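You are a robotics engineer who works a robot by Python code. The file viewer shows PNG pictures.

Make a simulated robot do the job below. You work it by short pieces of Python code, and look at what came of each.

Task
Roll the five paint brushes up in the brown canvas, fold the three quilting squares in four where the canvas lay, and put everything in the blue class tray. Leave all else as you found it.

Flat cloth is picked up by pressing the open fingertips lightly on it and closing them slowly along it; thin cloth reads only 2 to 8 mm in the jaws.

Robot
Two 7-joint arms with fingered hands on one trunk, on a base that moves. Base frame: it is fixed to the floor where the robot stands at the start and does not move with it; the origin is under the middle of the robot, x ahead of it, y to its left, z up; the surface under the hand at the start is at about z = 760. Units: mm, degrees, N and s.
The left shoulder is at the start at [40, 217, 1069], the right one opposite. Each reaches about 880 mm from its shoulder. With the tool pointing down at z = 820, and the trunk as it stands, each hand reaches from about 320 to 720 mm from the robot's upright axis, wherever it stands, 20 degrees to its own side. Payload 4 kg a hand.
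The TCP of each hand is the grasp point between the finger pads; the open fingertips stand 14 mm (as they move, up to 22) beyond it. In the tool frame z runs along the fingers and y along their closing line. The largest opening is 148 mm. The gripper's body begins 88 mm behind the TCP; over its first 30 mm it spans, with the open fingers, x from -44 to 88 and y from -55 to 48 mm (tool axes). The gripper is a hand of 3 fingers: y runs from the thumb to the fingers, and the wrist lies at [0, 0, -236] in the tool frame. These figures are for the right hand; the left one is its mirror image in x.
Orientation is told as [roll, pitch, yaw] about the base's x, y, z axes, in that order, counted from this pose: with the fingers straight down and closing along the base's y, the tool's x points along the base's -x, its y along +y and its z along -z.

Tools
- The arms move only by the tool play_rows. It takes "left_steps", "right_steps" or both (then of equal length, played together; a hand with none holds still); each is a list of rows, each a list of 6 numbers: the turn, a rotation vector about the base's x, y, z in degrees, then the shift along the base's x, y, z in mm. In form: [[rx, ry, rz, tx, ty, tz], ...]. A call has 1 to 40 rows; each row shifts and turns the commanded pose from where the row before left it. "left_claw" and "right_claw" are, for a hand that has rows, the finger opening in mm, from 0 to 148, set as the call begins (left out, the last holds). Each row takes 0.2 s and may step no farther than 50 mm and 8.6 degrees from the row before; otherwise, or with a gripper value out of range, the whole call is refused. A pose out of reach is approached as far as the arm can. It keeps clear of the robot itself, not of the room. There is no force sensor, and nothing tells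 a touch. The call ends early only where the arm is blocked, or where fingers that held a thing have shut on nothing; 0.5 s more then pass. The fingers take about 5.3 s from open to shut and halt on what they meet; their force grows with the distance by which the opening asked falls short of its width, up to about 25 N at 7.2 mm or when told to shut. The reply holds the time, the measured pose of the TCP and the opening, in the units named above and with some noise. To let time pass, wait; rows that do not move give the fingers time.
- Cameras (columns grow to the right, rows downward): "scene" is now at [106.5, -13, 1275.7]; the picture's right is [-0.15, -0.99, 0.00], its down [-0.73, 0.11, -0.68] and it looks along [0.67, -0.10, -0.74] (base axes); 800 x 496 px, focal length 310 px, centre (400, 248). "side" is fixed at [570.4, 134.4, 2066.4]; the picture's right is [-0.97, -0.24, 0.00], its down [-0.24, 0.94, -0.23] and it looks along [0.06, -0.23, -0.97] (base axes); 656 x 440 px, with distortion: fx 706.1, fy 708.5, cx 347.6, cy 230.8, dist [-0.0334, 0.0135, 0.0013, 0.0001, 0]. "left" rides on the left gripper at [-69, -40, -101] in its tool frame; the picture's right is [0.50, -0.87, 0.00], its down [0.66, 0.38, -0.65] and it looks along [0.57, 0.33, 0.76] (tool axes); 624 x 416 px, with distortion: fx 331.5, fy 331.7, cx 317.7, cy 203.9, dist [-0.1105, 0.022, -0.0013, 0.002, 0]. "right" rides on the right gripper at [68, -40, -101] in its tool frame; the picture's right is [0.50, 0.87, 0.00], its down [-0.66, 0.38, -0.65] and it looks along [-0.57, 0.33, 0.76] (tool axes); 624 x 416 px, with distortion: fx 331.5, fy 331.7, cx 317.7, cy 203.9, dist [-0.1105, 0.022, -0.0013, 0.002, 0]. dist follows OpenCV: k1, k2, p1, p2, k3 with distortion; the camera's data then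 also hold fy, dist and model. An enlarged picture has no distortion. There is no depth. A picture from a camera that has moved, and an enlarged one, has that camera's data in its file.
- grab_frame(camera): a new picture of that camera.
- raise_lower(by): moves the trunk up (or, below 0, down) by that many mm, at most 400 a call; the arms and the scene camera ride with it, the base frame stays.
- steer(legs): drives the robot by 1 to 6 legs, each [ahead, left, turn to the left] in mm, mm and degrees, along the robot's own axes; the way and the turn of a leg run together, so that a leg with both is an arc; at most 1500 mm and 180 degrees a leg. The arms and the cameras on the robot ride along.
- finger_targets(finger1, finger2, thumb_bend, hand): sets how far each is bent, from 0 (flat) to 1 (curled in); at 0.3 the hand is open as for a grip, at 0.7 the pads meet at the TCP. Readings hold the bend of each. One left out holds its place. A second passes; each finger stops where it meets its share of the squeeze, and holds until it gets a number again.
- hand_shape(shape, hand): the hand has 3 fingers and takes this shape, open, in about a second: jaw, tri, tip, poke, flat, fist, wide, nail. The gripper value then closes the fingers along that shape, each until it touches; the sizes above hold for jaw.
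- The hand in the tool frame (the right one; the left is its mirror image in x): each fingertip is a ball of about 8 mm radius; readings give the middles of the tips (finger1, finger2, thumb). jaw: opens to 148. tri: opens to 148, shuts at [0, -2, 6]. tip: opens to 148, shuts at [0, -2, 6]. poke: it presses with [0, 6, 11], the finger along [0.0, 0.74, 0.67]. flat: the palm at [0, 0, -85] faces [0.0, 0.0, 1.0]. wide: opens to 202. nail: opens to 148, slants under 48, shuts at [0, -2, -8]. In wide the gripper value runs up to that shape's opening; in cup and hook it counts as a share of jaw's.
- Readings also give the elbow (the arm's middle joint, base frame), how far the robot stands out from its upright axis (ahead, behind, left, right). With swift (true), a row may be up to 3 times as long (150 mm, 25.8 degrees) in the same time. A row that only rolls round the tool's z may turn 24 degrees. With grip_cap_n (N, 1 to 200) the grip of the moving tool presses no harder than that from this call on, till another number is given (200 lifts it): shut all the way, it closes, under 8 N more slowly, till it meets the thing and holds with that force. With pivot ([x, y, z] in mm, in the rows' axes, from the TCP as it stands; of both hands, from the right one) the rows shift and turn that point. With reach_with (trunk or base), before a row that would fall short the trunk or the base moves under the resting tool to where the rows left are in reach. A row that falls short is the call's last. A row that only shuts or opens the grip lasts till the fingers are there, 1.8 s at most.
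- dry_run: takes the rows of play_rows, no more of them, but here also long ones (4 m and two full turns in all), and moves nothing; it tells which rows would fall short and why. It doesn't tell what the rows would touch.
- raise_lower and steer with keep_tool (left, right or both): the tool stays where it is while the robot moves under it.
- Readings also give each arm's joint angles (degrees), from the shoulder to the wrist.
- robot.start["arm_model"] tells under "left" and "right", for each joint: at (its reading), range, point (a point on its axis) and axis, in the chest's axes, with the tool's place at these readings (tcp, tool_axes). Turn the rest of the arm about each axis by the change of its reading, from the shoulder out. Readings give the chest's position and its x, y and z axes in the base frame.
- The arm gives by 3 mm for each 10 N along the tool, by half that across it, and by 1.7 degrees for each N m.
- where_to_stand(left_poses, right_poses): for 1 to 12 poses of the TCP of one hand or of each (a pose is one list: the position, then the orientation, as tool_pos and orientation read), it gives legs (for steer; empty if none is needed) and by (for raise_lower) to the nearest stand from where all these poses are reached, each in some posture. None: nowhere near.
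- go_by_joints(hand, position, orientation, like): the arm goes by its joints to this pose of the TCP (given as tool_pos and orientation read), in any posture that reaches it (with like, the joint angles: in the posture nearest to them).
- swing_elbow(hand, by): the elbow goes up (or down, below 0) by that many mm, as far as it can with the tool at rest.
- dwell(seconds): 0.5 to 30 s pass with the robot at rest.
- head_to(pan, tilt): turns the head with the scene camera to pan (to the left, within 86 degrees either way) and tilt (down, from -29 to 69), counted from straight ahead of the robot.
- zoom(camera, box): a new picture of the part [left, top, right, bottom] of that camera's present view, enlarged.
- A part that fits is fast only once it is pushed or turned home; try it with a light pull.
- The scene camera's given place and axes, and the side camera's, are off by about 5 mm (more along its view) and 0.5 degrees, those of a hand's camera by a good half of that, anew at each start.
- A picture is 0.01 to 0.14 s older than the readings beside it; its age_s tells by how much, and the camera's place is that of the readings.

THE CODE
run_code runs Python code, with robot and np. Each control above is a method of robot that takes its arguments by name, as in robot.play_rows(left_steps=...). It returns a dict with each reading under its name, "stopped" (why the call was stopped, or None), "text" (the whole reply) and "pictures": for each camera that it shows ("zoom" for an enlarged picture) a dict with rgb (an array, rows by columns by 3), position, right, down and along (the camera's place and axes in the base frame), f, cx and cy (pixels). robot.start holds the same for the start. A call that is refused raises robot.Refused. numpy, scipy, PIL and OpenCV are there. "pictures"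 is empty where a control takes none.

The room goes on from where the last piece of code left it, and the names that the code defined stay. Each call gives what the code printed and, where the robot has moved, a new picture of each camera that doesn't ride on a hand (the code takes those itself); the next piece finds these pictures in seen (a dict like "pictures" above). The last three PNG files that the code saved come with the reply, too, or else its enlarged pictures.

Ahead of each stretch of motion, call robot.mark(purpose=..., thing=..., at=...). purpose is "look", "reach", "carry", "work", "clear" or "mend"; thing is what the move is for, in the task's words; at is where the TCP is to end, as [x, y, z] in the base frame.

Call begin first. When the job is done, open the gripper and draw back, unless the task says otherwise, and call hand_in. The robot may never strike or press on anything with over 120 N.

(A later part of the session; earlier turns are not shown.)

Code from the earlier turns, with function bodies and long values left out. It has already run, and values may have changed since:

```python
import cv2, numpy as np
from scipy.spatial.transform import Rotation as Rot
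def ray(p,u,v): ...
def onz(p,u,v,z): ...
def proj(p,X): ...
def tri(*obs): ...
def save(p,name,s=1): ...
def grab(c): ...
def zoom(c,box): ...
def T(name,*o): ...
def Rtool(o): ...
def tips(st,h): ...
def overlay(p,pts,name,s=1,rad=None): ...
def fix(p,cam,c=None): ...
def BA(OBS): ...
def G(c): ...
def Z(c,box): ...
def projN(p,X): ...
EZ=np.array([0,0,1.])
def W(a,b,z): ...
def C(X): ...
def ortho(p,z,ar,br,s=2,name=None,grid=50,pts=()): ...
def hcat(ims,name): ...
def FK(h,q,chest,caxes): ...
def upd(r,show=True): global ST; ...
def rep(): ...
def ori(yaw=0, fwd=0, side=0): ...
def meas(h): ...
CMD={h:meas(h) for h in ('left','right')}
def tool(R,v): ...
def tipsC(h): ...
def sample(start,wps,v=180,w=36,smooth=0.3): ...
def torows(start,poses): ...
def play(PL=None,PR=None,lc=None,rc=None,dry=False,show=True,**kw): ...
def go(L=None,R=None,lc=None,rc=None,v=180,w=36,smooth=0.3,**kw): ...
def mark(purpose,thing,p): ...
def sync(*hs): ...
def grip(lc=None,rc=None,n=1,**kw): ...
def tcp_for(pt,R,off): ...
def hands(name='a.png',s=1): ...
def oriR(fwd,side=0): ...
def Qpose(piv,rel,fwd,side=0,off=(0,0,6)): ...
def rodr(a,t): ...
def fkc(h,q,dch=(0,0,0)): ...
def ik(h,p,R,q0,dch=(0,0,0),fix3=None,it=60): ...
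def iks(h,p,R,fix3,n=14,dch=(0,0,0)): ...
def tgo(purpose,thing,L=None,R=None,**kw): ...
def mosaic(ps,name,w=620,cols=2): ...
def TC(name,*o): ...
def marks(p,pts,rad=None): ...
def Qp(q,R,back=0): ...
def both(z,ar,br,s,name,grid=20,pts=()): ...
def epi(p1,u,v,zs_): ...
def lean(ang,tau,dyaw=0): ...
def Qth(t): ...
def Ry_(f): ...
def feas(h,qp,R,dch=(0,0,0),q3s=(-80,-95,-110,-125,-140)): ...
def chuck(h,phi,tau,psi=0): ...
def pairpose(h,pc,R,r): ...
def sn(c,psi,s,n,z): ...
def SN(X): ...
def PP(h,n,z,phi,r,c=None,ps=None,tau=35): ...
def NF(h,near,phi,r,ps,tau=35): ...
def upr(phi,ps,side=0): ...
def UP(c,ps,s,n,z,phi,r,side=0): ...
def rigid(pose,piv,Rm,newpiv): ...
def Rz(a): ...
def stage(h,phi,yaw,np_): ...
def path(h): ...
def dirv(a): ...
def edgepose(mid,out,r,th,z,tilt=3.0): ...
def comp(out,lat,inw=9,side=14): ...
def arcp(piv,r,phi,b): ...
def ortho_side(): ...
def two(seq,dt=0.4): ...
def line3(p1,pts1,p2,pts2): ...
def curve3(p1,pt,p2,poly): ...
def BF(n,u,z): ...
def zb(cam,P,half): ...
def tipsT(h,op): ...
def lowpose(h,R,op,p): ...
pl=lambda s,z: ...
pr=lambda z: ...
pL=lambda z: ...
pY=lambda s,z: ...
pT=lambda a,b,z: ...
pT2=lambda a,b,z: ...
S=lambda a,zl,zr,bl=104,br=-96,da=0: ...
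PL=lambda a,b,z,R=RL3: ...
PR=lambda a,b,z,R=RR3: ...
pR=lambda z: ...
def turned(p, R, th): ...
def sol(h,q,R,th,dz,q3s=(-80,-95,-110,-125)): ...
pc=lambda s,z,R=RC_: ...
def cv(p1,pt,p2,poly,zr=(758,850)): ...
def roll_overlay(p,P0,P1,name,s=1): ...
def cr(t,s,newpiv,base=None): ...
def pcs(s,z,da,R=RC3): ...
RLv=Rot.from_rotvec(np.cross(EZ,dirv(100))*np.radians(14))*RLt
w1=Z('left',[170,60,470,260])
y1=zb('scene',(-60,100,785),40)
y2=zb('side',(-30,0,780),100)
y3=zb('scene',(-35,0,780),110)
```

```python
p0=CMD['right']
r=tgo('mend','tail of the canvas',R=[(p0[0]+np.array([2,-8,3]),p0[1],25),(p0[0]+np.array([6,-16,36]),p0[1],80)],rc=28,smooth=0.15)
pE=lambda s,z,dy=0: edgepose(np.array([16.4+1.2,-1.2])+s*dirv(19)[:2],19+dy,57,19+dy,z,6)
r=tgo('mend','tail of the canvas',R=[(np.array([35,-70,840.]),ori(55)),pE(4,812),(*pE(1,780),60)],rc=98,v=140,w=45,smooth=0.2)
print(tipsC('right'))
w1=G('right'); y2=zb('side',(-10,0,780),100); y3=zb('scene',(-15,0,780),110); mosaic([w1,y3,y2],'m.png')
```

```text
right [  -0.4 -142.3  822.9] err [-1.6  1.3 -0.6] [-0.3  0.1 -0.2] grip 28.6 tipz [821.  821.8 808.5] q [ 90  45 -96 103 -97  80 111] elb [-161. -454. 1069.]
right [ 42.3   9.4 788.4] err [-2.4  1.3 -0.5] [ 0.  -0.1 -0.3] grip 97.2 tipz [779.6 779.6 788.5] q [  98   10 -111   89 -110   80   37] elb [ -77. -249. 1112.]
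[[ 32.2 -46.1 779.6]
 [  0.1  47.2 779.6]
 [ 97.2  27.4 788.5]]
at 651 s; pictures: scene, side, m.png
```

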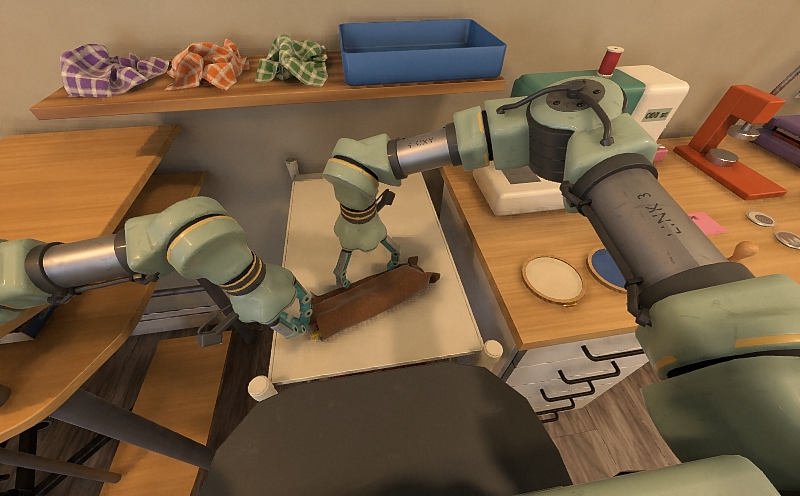

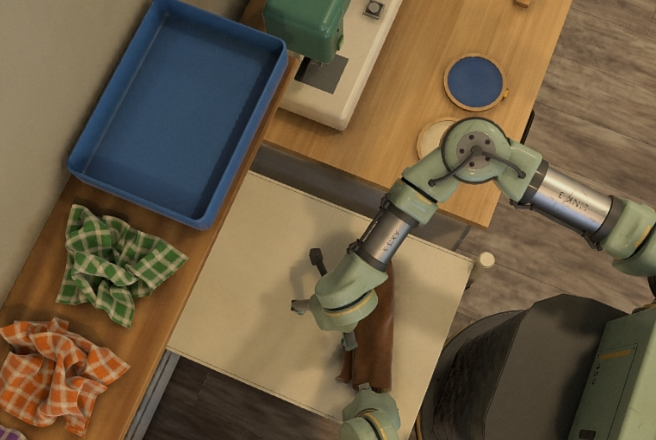

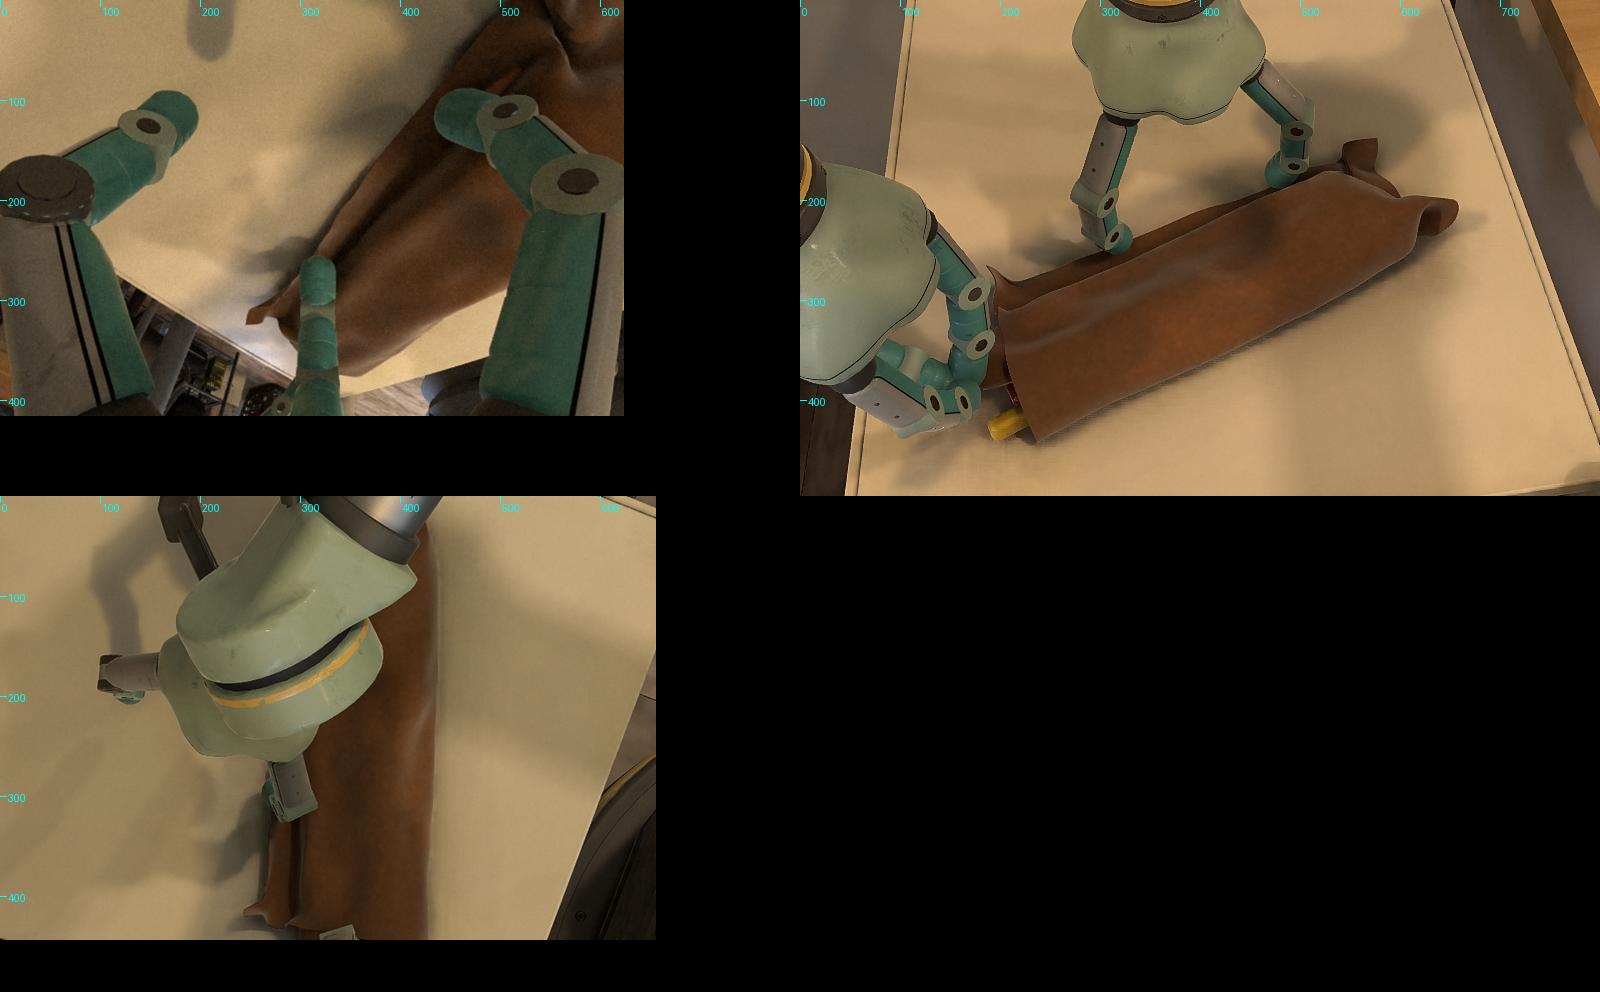

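```python
for uv in [(470,35),(440,85),(400,138),(360,185),(325,230),(295,275)]: print(C(onz(w1,*uv,764)))
overlay(w1,[W(32.2,-46.1,763.),W(0.1,47.2,763.)],'o.png',1.6)
```

```text
[ 49.4 -62.1 764. ]
[ 40.4 -44.9 764. ]
[ 31.3 -21.  764. ]
[ 22.6   6.1 764. ]
[ 11.2  37.1 764. ]
[ -5.3  74.7 764. ]
at 651 s; pictures: o.png
```

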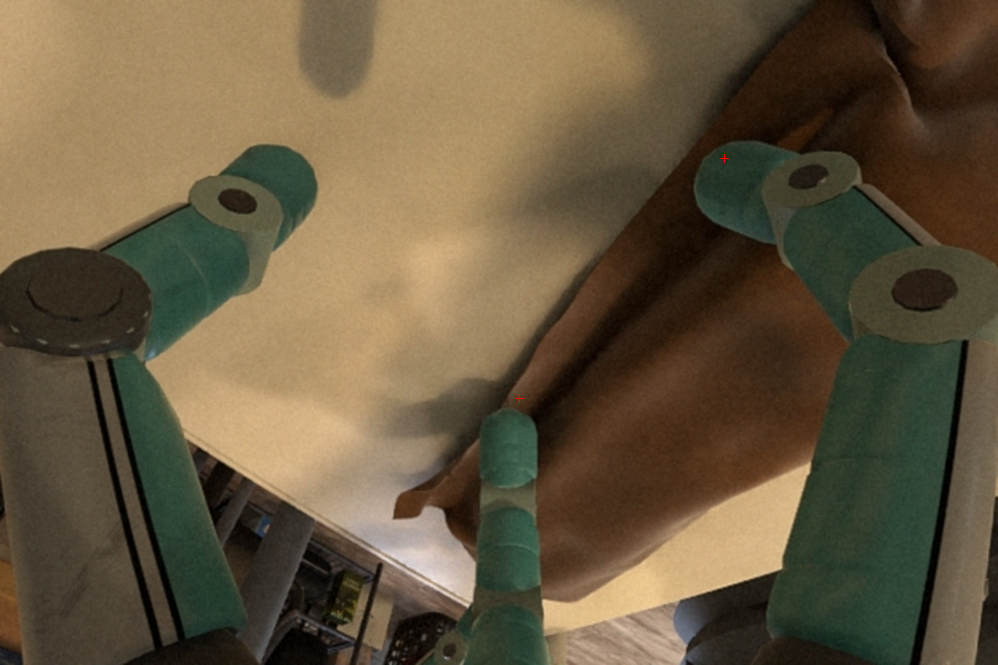

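```python
r=tgo('mend','tail of the canvas',R=[(*pE(0,772),30),(*pE(0,767.3),15),('wait',0.15),(*pE(36,767.3),40)],smooth=0.15)
print(tipsC('right'))
w1=G('right'); y2=zb('side',(-10,0,780),100); y3=zb('scene',(-15,0,780),110); y1=zb('scene',(-60,100,785),40); mosaic([w1,y3,y2,y1],'m.png')
```

```text
right [ 75.3  20.1 777.7] err [-2.6  0.6  1.5] [-0.1  0.1 -0.3] grip 98.8 tipz [769.5 769.2 777.6] q [  96    6 -111   78 -108   80   29] elb [ -74. -225. 1098.]
[[ 64.3 -36.5 769.5]
 [ 33.3  59.  769.2]
 [130.1  38.1 777.6]]
at 656 s; pictures: scene, side, m.png
```

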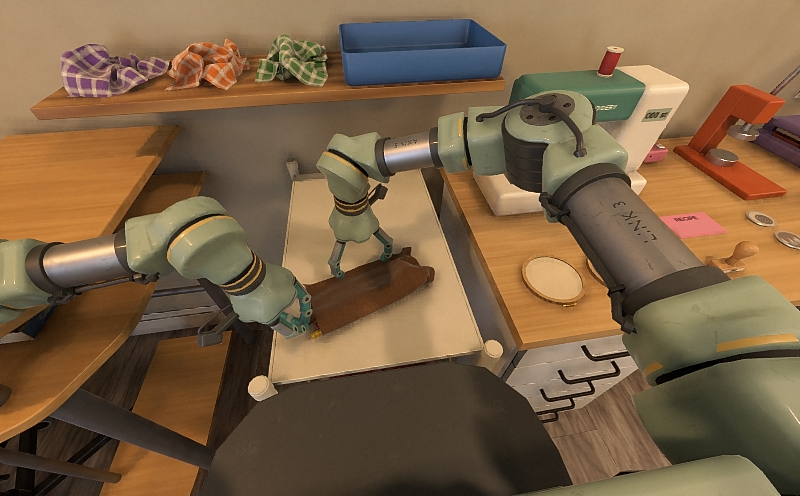

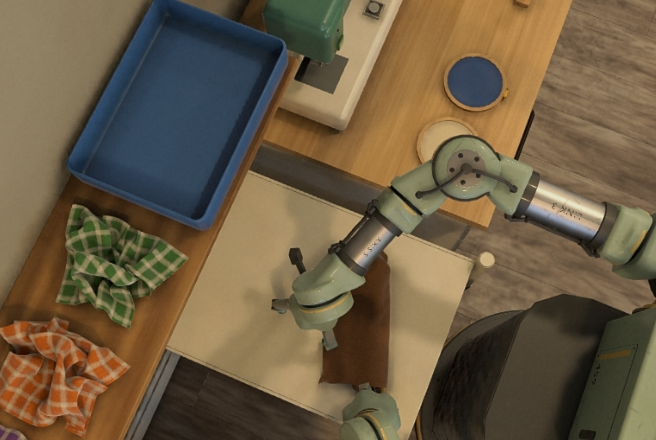

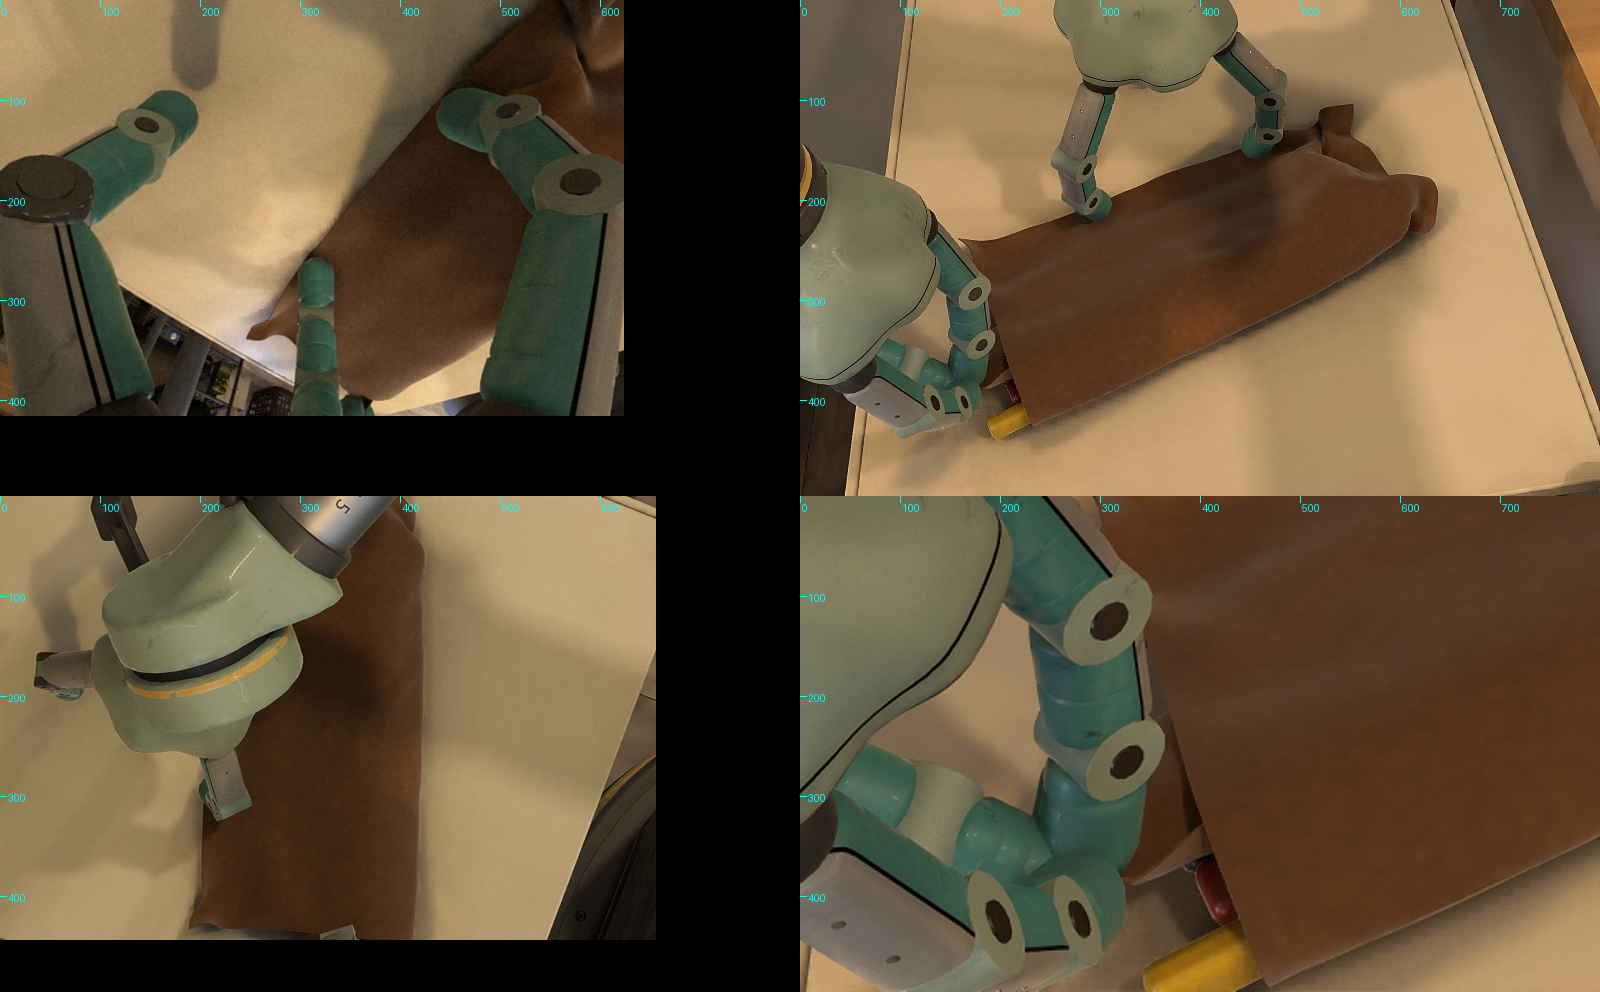

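```python
seq=two([(PL(-88,124,787,RLv),pE(56,767.3),0.9)])
r=tgo('mend','brown canvas',**seq,smooth=0.15)
w1=Z('left',[170,60,470,260]); y2=zb('side',(-10,10,780),100); y3=zb('scene',(-15,0,780),110); y1=zb('scene',(-60,100,785),40); mosaic([w1,y3,y2,y1],'m.png')
```

```text
left [-88.  126.3 792.6] err [ 0.2 -0.6 -1.2] [ 0.  -0.2  0.2] grip 0.0 tipz [785.  786.3 785.2] q [  79   45  -86  129 -128   93  126] elb [-165.  454. 1018.]
right [ 94.1  26.8 777.6] err [-2.7  0.8  1.4] [ 0.   0.2 -0.3] grip 98.9 tipz [768.9 768.9 777.4] q [  95    4 -111   71 -106   81   24] elb [ -74. -211. 1092.]
at 660 s; pictures: scene, side, m.png
```

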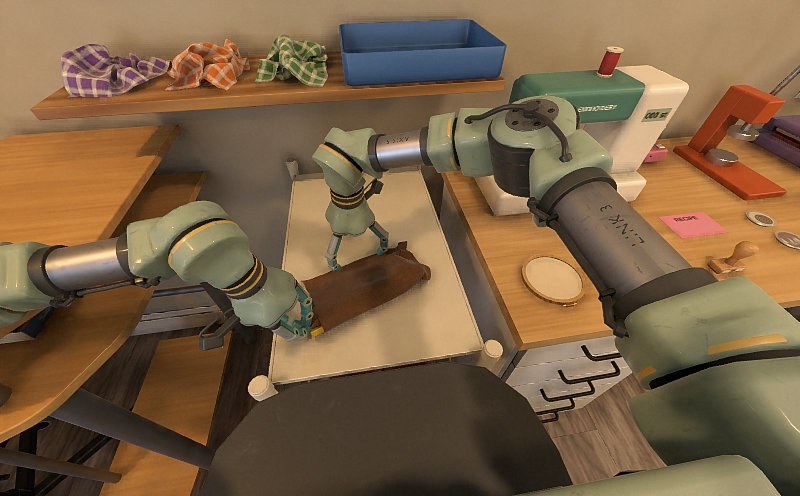

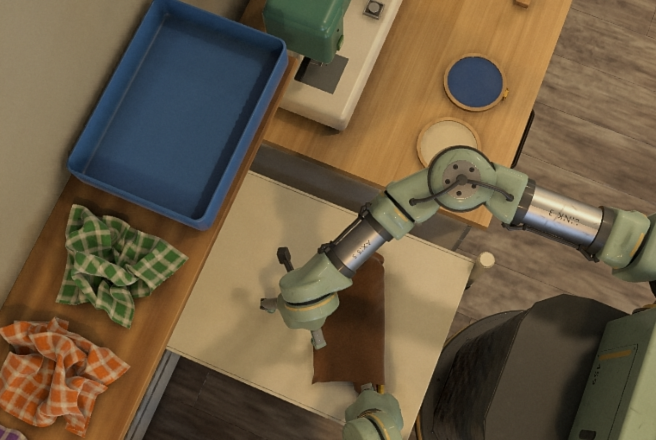

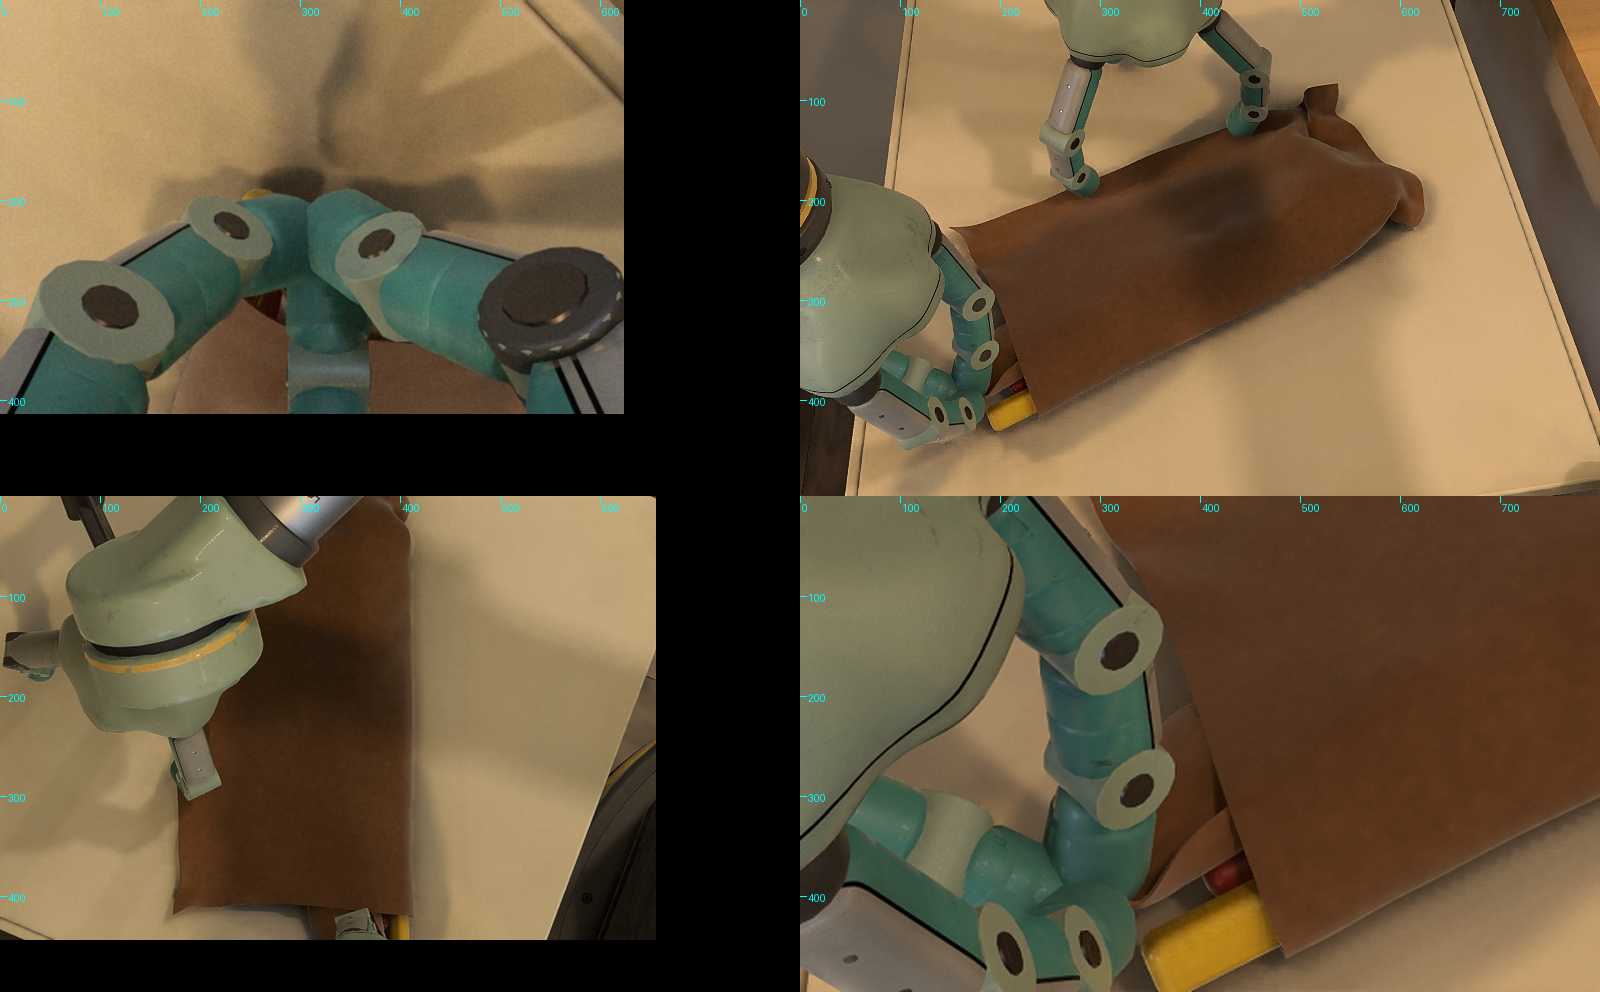

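```python
r=tgo('mend','inner flap of the canvas',L=[(*PL(-99,120,788,RLv),25),(*PL(-109,116,784,RLv),25)],smooth=0.15)
w1=Z('left',[170,60,470,260]); y2=zb('side',(-10,10,780),100); y3=zb('scene',(-15,0,780),110); y1=zb('scene',(-75,100,785),40); mosaic([w1,y3,y2,y1],'m.png')
```

```text
left [-108.4  118.   789.7] err [ 0.9 -0.9 -1.1] [-0.1 -0.1  0.2] grip 0.0 tipz [782.1 783.4 782.3] q [  78   44  -86  133 -130   94  130] elb [-162.  450. 1013.]
at 665 s; pictures: scene, side, m.png
```

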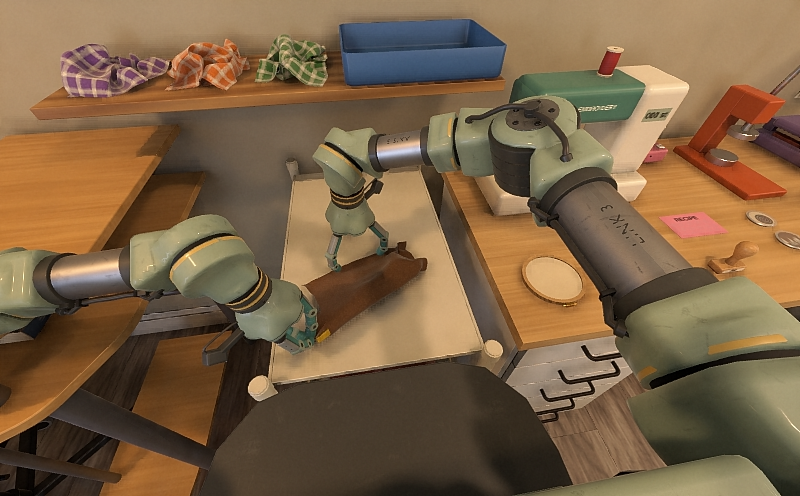

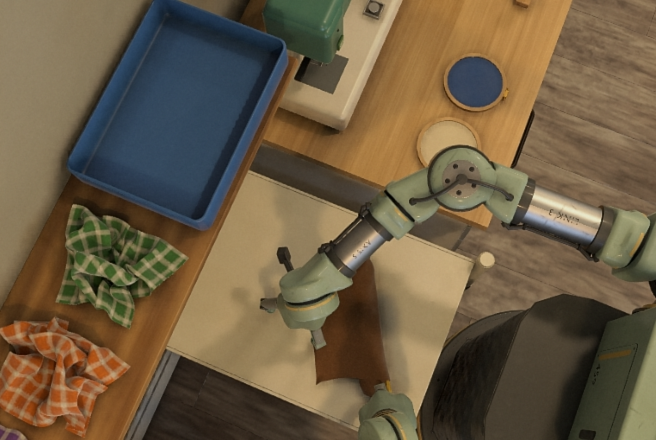

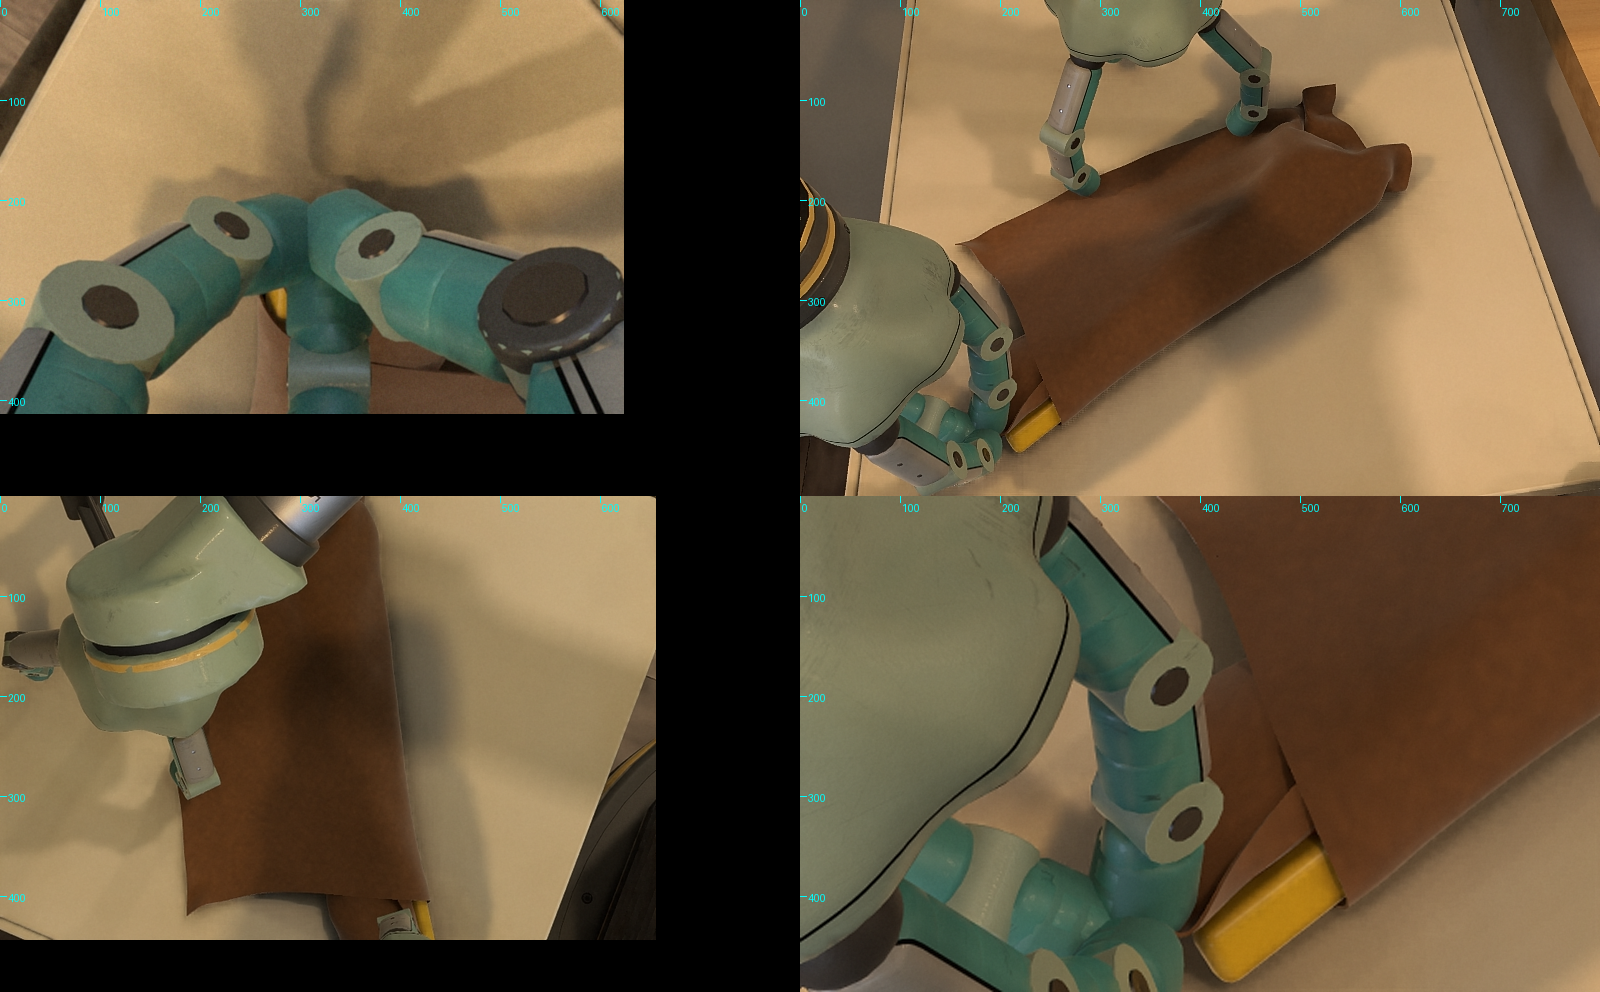

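```python
seq=two([(PL(-104,113,794,RLv),pE(52,767.3),0.5),(PL(-112,108,794,RLv),pE(50,767.3),0.5)])
r=tgo('mend','inner flap of the canvas',**seq,smooth=0.15)
w1=Z('left',[170,60,470,260]); y2=zb('side',(-10,10,780),100); y3=zb('scene',(-15,0,780),110); y1=zb('scene',(-85,95,785),40); mosaic([w1,y3,y2,y1],'m.png')
```

```text
left [-111.8  110.2  799.3] err [ 0.4 -0.8 -1.5] [-0.1 -0.1  0.2] grip 0.0 tipz [791.7 793.  791.9] q [  79   42  -85  134 -130   96  132] elb [-156.  443. 1017.]
right [ 89.8  25.9 777.9] err [-1.3  1.8  1.7] [ 0.1 -0.1 -0.3] grip 98.2 tipz [769.8 769.  778. ] q [  95    4 -111   73 -106   81   26] elb [ -73. -215. 1094.]
at 670 s; pictures: scene, side, m.png
```

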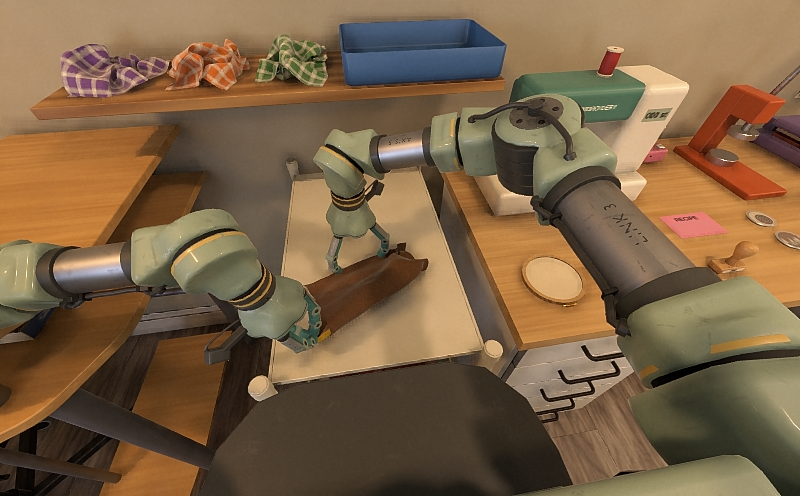

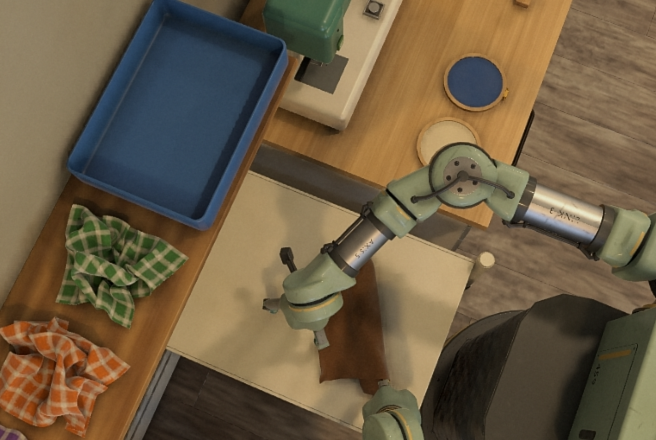

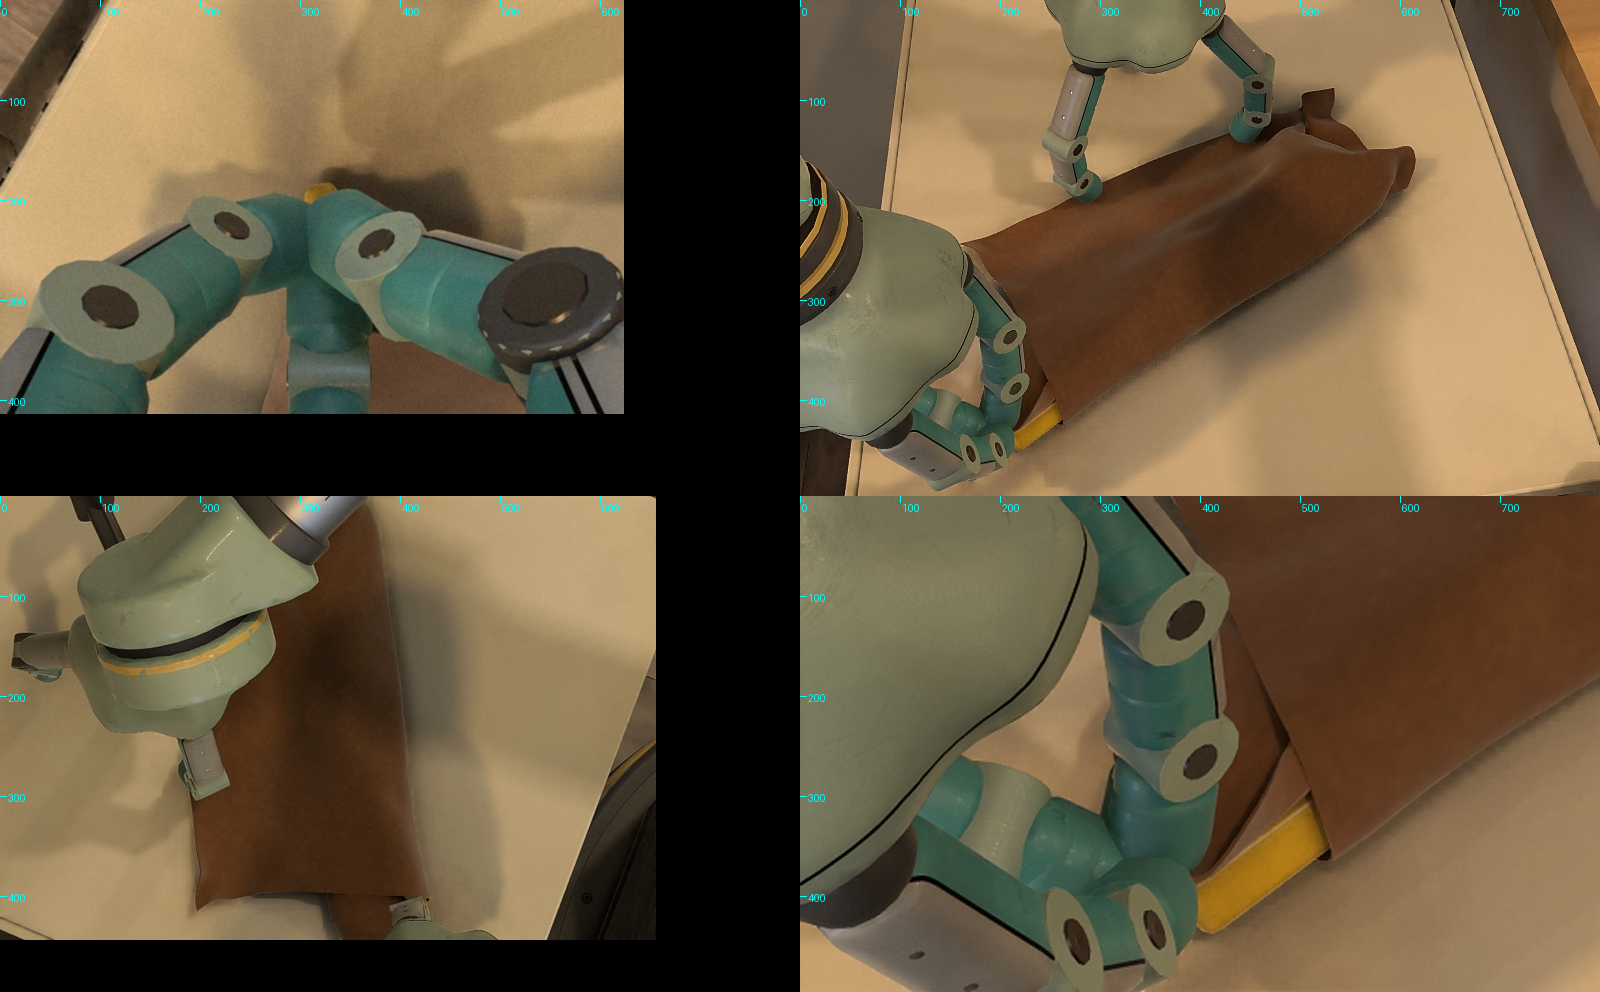

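```python
u28=dirv(118)
RLp=Rot.from_rotvec(np.cross(EZ,u28)*np.radians(26))*ori(148)
r=tgo('mend','paint brushes',L=[(*PL(-115,112,799,RLv),15),(*PL(-124,128,806,RLp),45)],lc=26,smooth=0.15)
w1=Z('left',[170,60,470,260]); y2=zb('side',(-40,50,780),70); y3=zb('scene',(-15,0,780),110); y1=zb('scene',(-85,90,780),40); mosaic([w1,y3,y2,y1],'m.png')
```

```text
left [-124.1  130.5  811. ] err [ 1.1 -1.3 -1.4] [-0.2  0.2  0.1] grip 25.6 tipz [800.7 815.  801.5] q [  76   55  -85  144 -136   83  125] elb [-211.  498. 1016.]
at 674 s; pictures: scene, side, m.png
```

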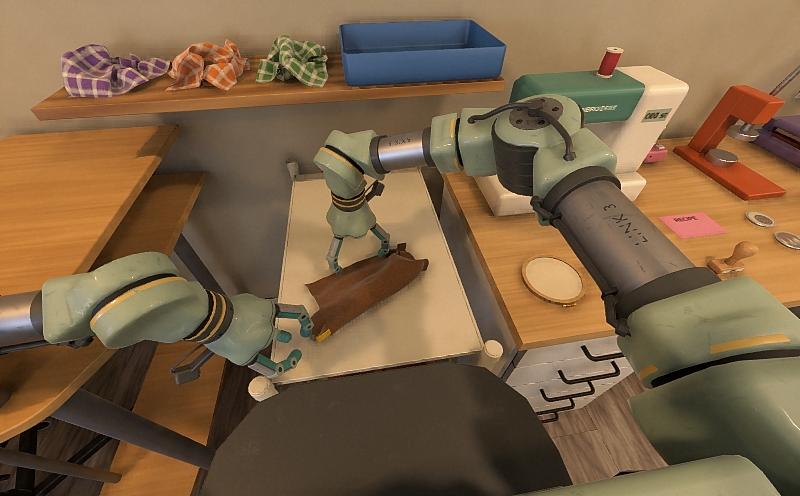

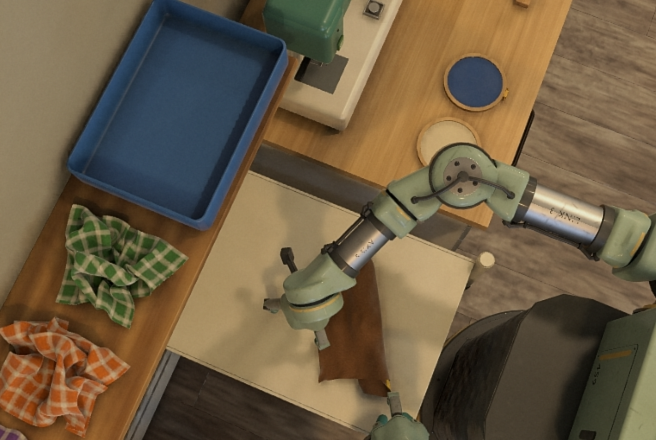

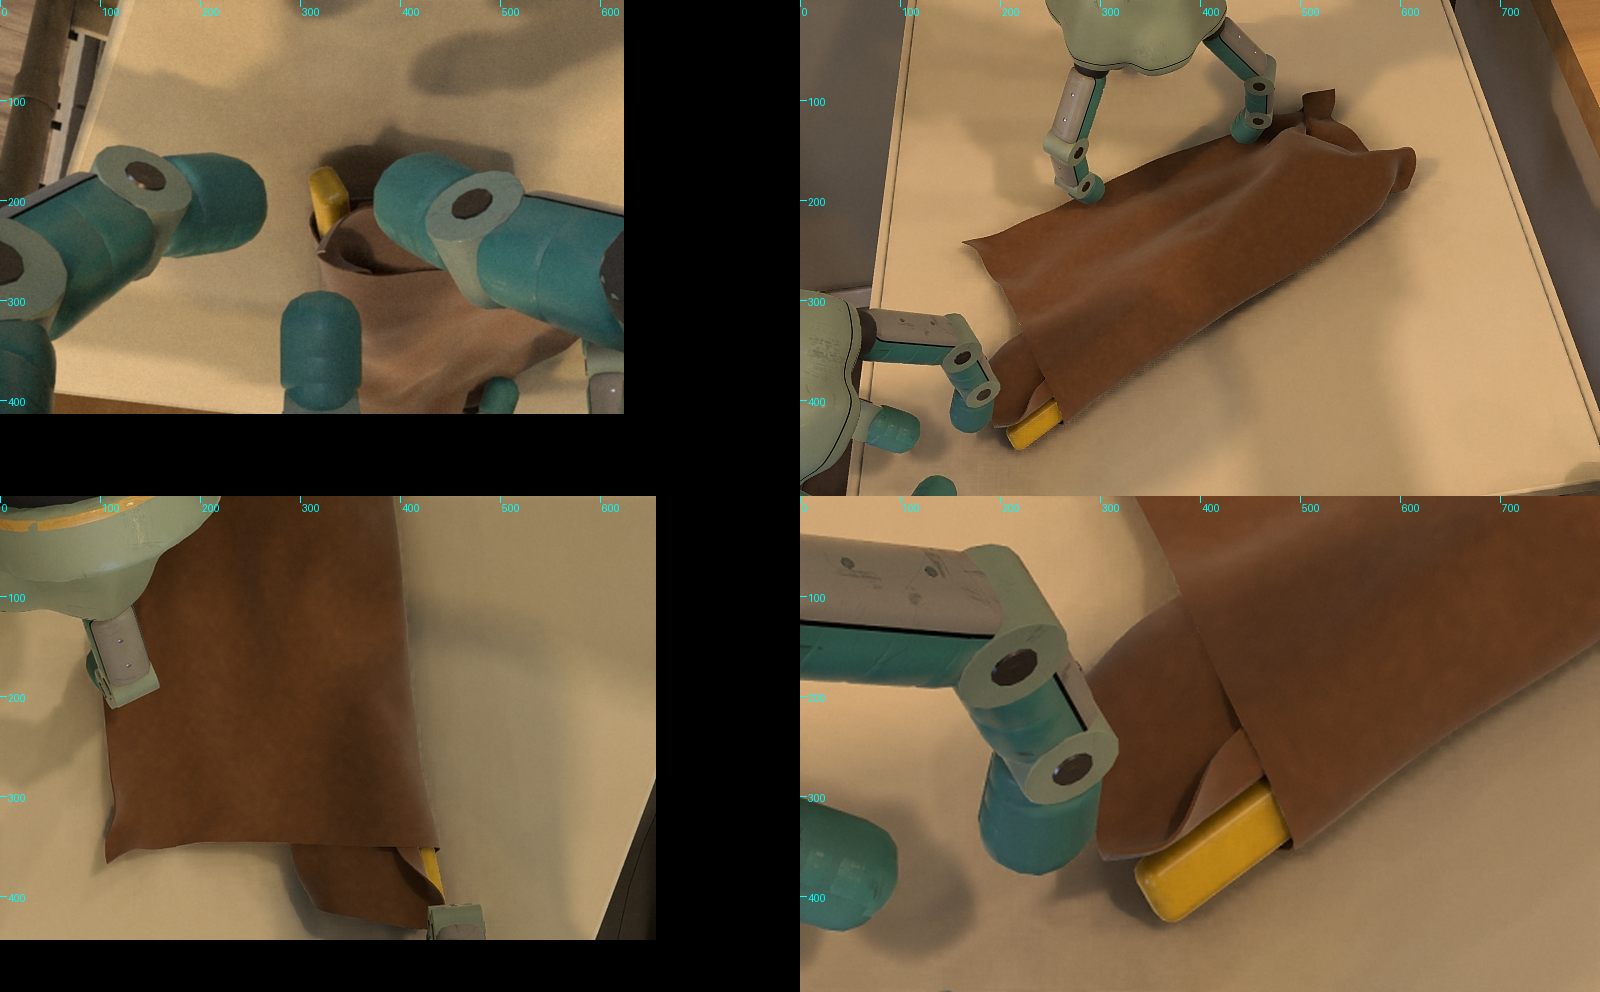

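```python
Ye=TC('yel end',(w1,326,178),(y1,353,398))
Yb=TC('yel at edge',(y1,477,310),(y2,428,352))
print('outer near corner',TC('oc',(y1,494,352),(y2,439,352)))
TC('flap corner',(y1,298,357),(w1,322,250))
print('far loop',C(onz(y2,293,352,772)),C(onz(y2,318,413,772)))
print('near side',[C(onz(y2,*uv,772)) for uv in [(418,240),(406,120),(394,5)]])
```

```text
yel end [-104.2  101.3  766.1] [0.0, 0.0]
yel at edge [-94.   79.3 772.3] [0.6, 0.6]
oc [-98.2  77.4 764.4] [0.4, 0.4]
outer near corner [-98.2  77.4 764.4]
flap corner [-108.2  105.7  790.9] [0.3, 0.3]
far loop [-46.5 100.  772. ] [-64.1 117.3 772. ]
near side [array([-74.5,  42.1, 772. ]), array([-52.7,   1.3, 772. ]), array([-31.3, -38.5, 772. ])]
at 674 s; pictures: none, as the robot has not moved
```

```python
ax=dirv(-63); e0=np.array([-105.2,100.8,0])
RLy=Rot.from_rotvec(np.cross(EZ,dirv(122))*np.radians(27))*ori(95)
py=lambda s,z: lowpose('left',RLy,56,e0+ax*s+[-0.5,1.5,z+1.3])
r=tgo('mend','paint brushes',L=[py(-24,796),(*py(-16,773),50),(*py(-10,771),25),(*py(8,771),28)],lc=56,v=70,smooth=0.15)
print(tipsC('left'))
w1=Z('left',[100,40,520,320]); y2=zb('side',(-40,50,780),70); y3=zb('scene',(-15,0,780),110); y1=zb('scene',(-85,90,780),40); mosaic([w1,y3,y2,y1],'m.png')
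```

```text
left [-84.4  71.1 792.1] err [ 0.6 -0.2 -1.9] [-0.   0.1  0.2] grip 55.6 tipz [770.1 796.1 794.2] q [  82   42  -96  136 -142   77   83] elb [-151.  439. 1028.]
[[-101.6   94.8  770.1]
 [ -99.4   37.9  796.1]
 [ -48.3   73.9  794.2]]
at 678 s; pictures: scene, side, m.png
```

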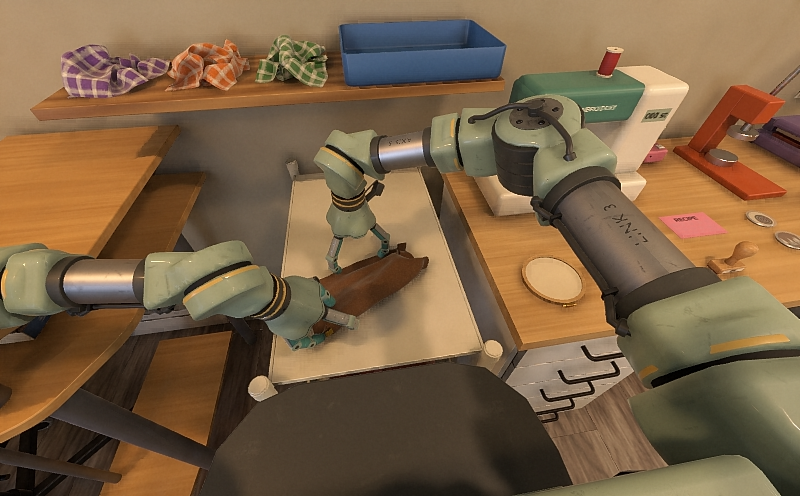

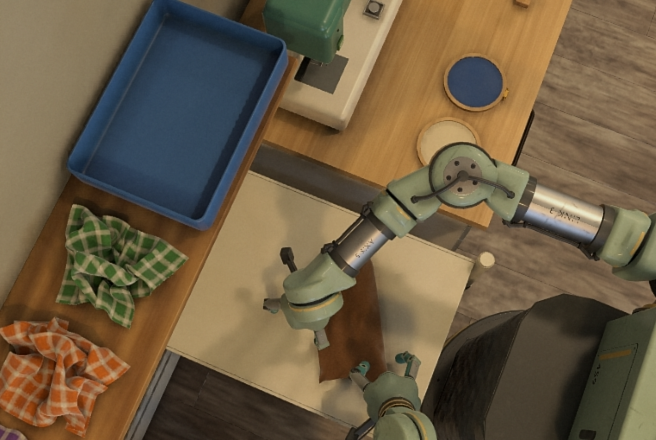

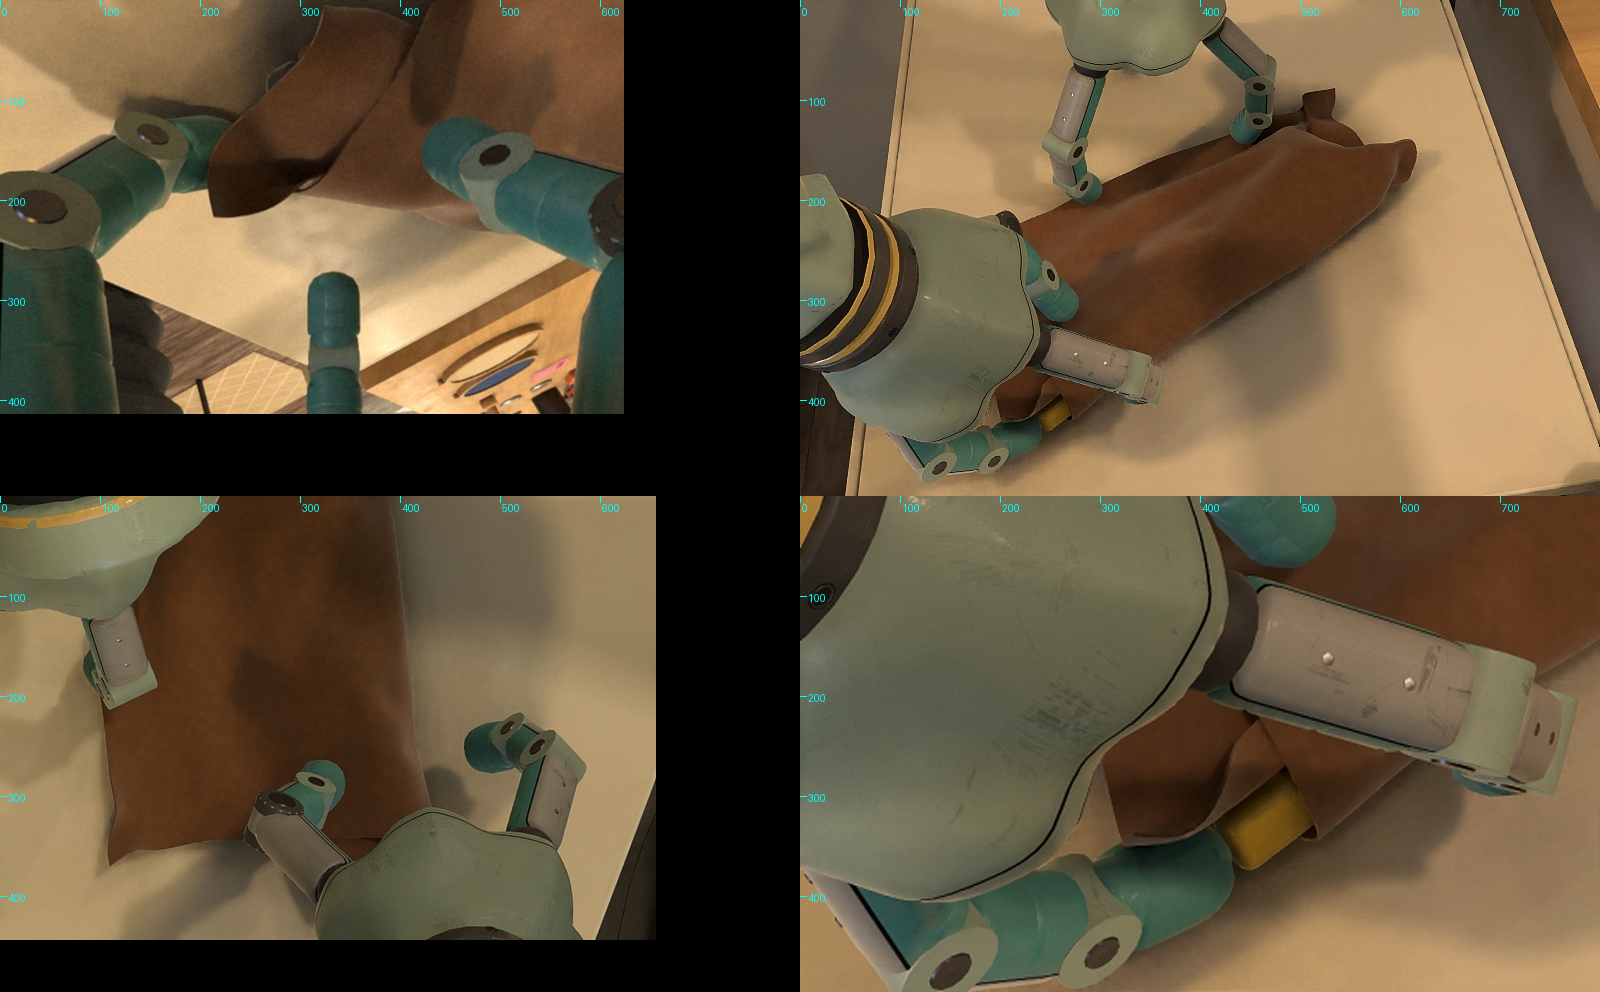

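```python
print(CMD, meas('left') if True else None)
print(tipsC('left'), tipsC('right'))
```

```text
{'left': (array([-84.9,  71.3, 794. ]), Rotation.from_matrix(array([[-0. , -1. , -0.2],
                            [ 0.9, -0.1,  0.4],
                            [-0.4, -0.2,  0.9]]))), 'right': (array([ 91.1,  24.1, 776.2]), Rotation.from_matrix(array([[-0.3, -0.9, -0.1],
                            [ 0.9, -0.3, -0. ],
                            [ 0. , -0.1,  1. ]])))} (array([-84.4,  71.1, 792.1]), Rotation.from_matrix(array([[-0. , -1. , -0.2],
                            [ 0.9, -0.1,  0.4],
                            [-0.4, -0.2,  0.9]])))
[[-101.6   94.8  770.1]
 [ -99.4   37.9  796.1]
 [ -48.3   73.9  794.2]] [[ 78.  -30.1 769.5]
 [ 47.3  63.4 768.1]
 [144.   43.4 777.4]]
at 678 s; pictures: none, as the robot has not moved
```

```python
both(775,(-170,170),(-190,190),2.2,'a.png'); ps=hands('b.png',1.3)
p=zb('scene',(-80,70,775),45); save(p,'c.png') if False else mosaic([p],'c.png',cols=1)
print(ax,e0)
```

```text
[ 0.5 -0.9  0. ] [-105.2  100.8    0. ]
at 678 s; pictures: a.png, b.png, c.png
```

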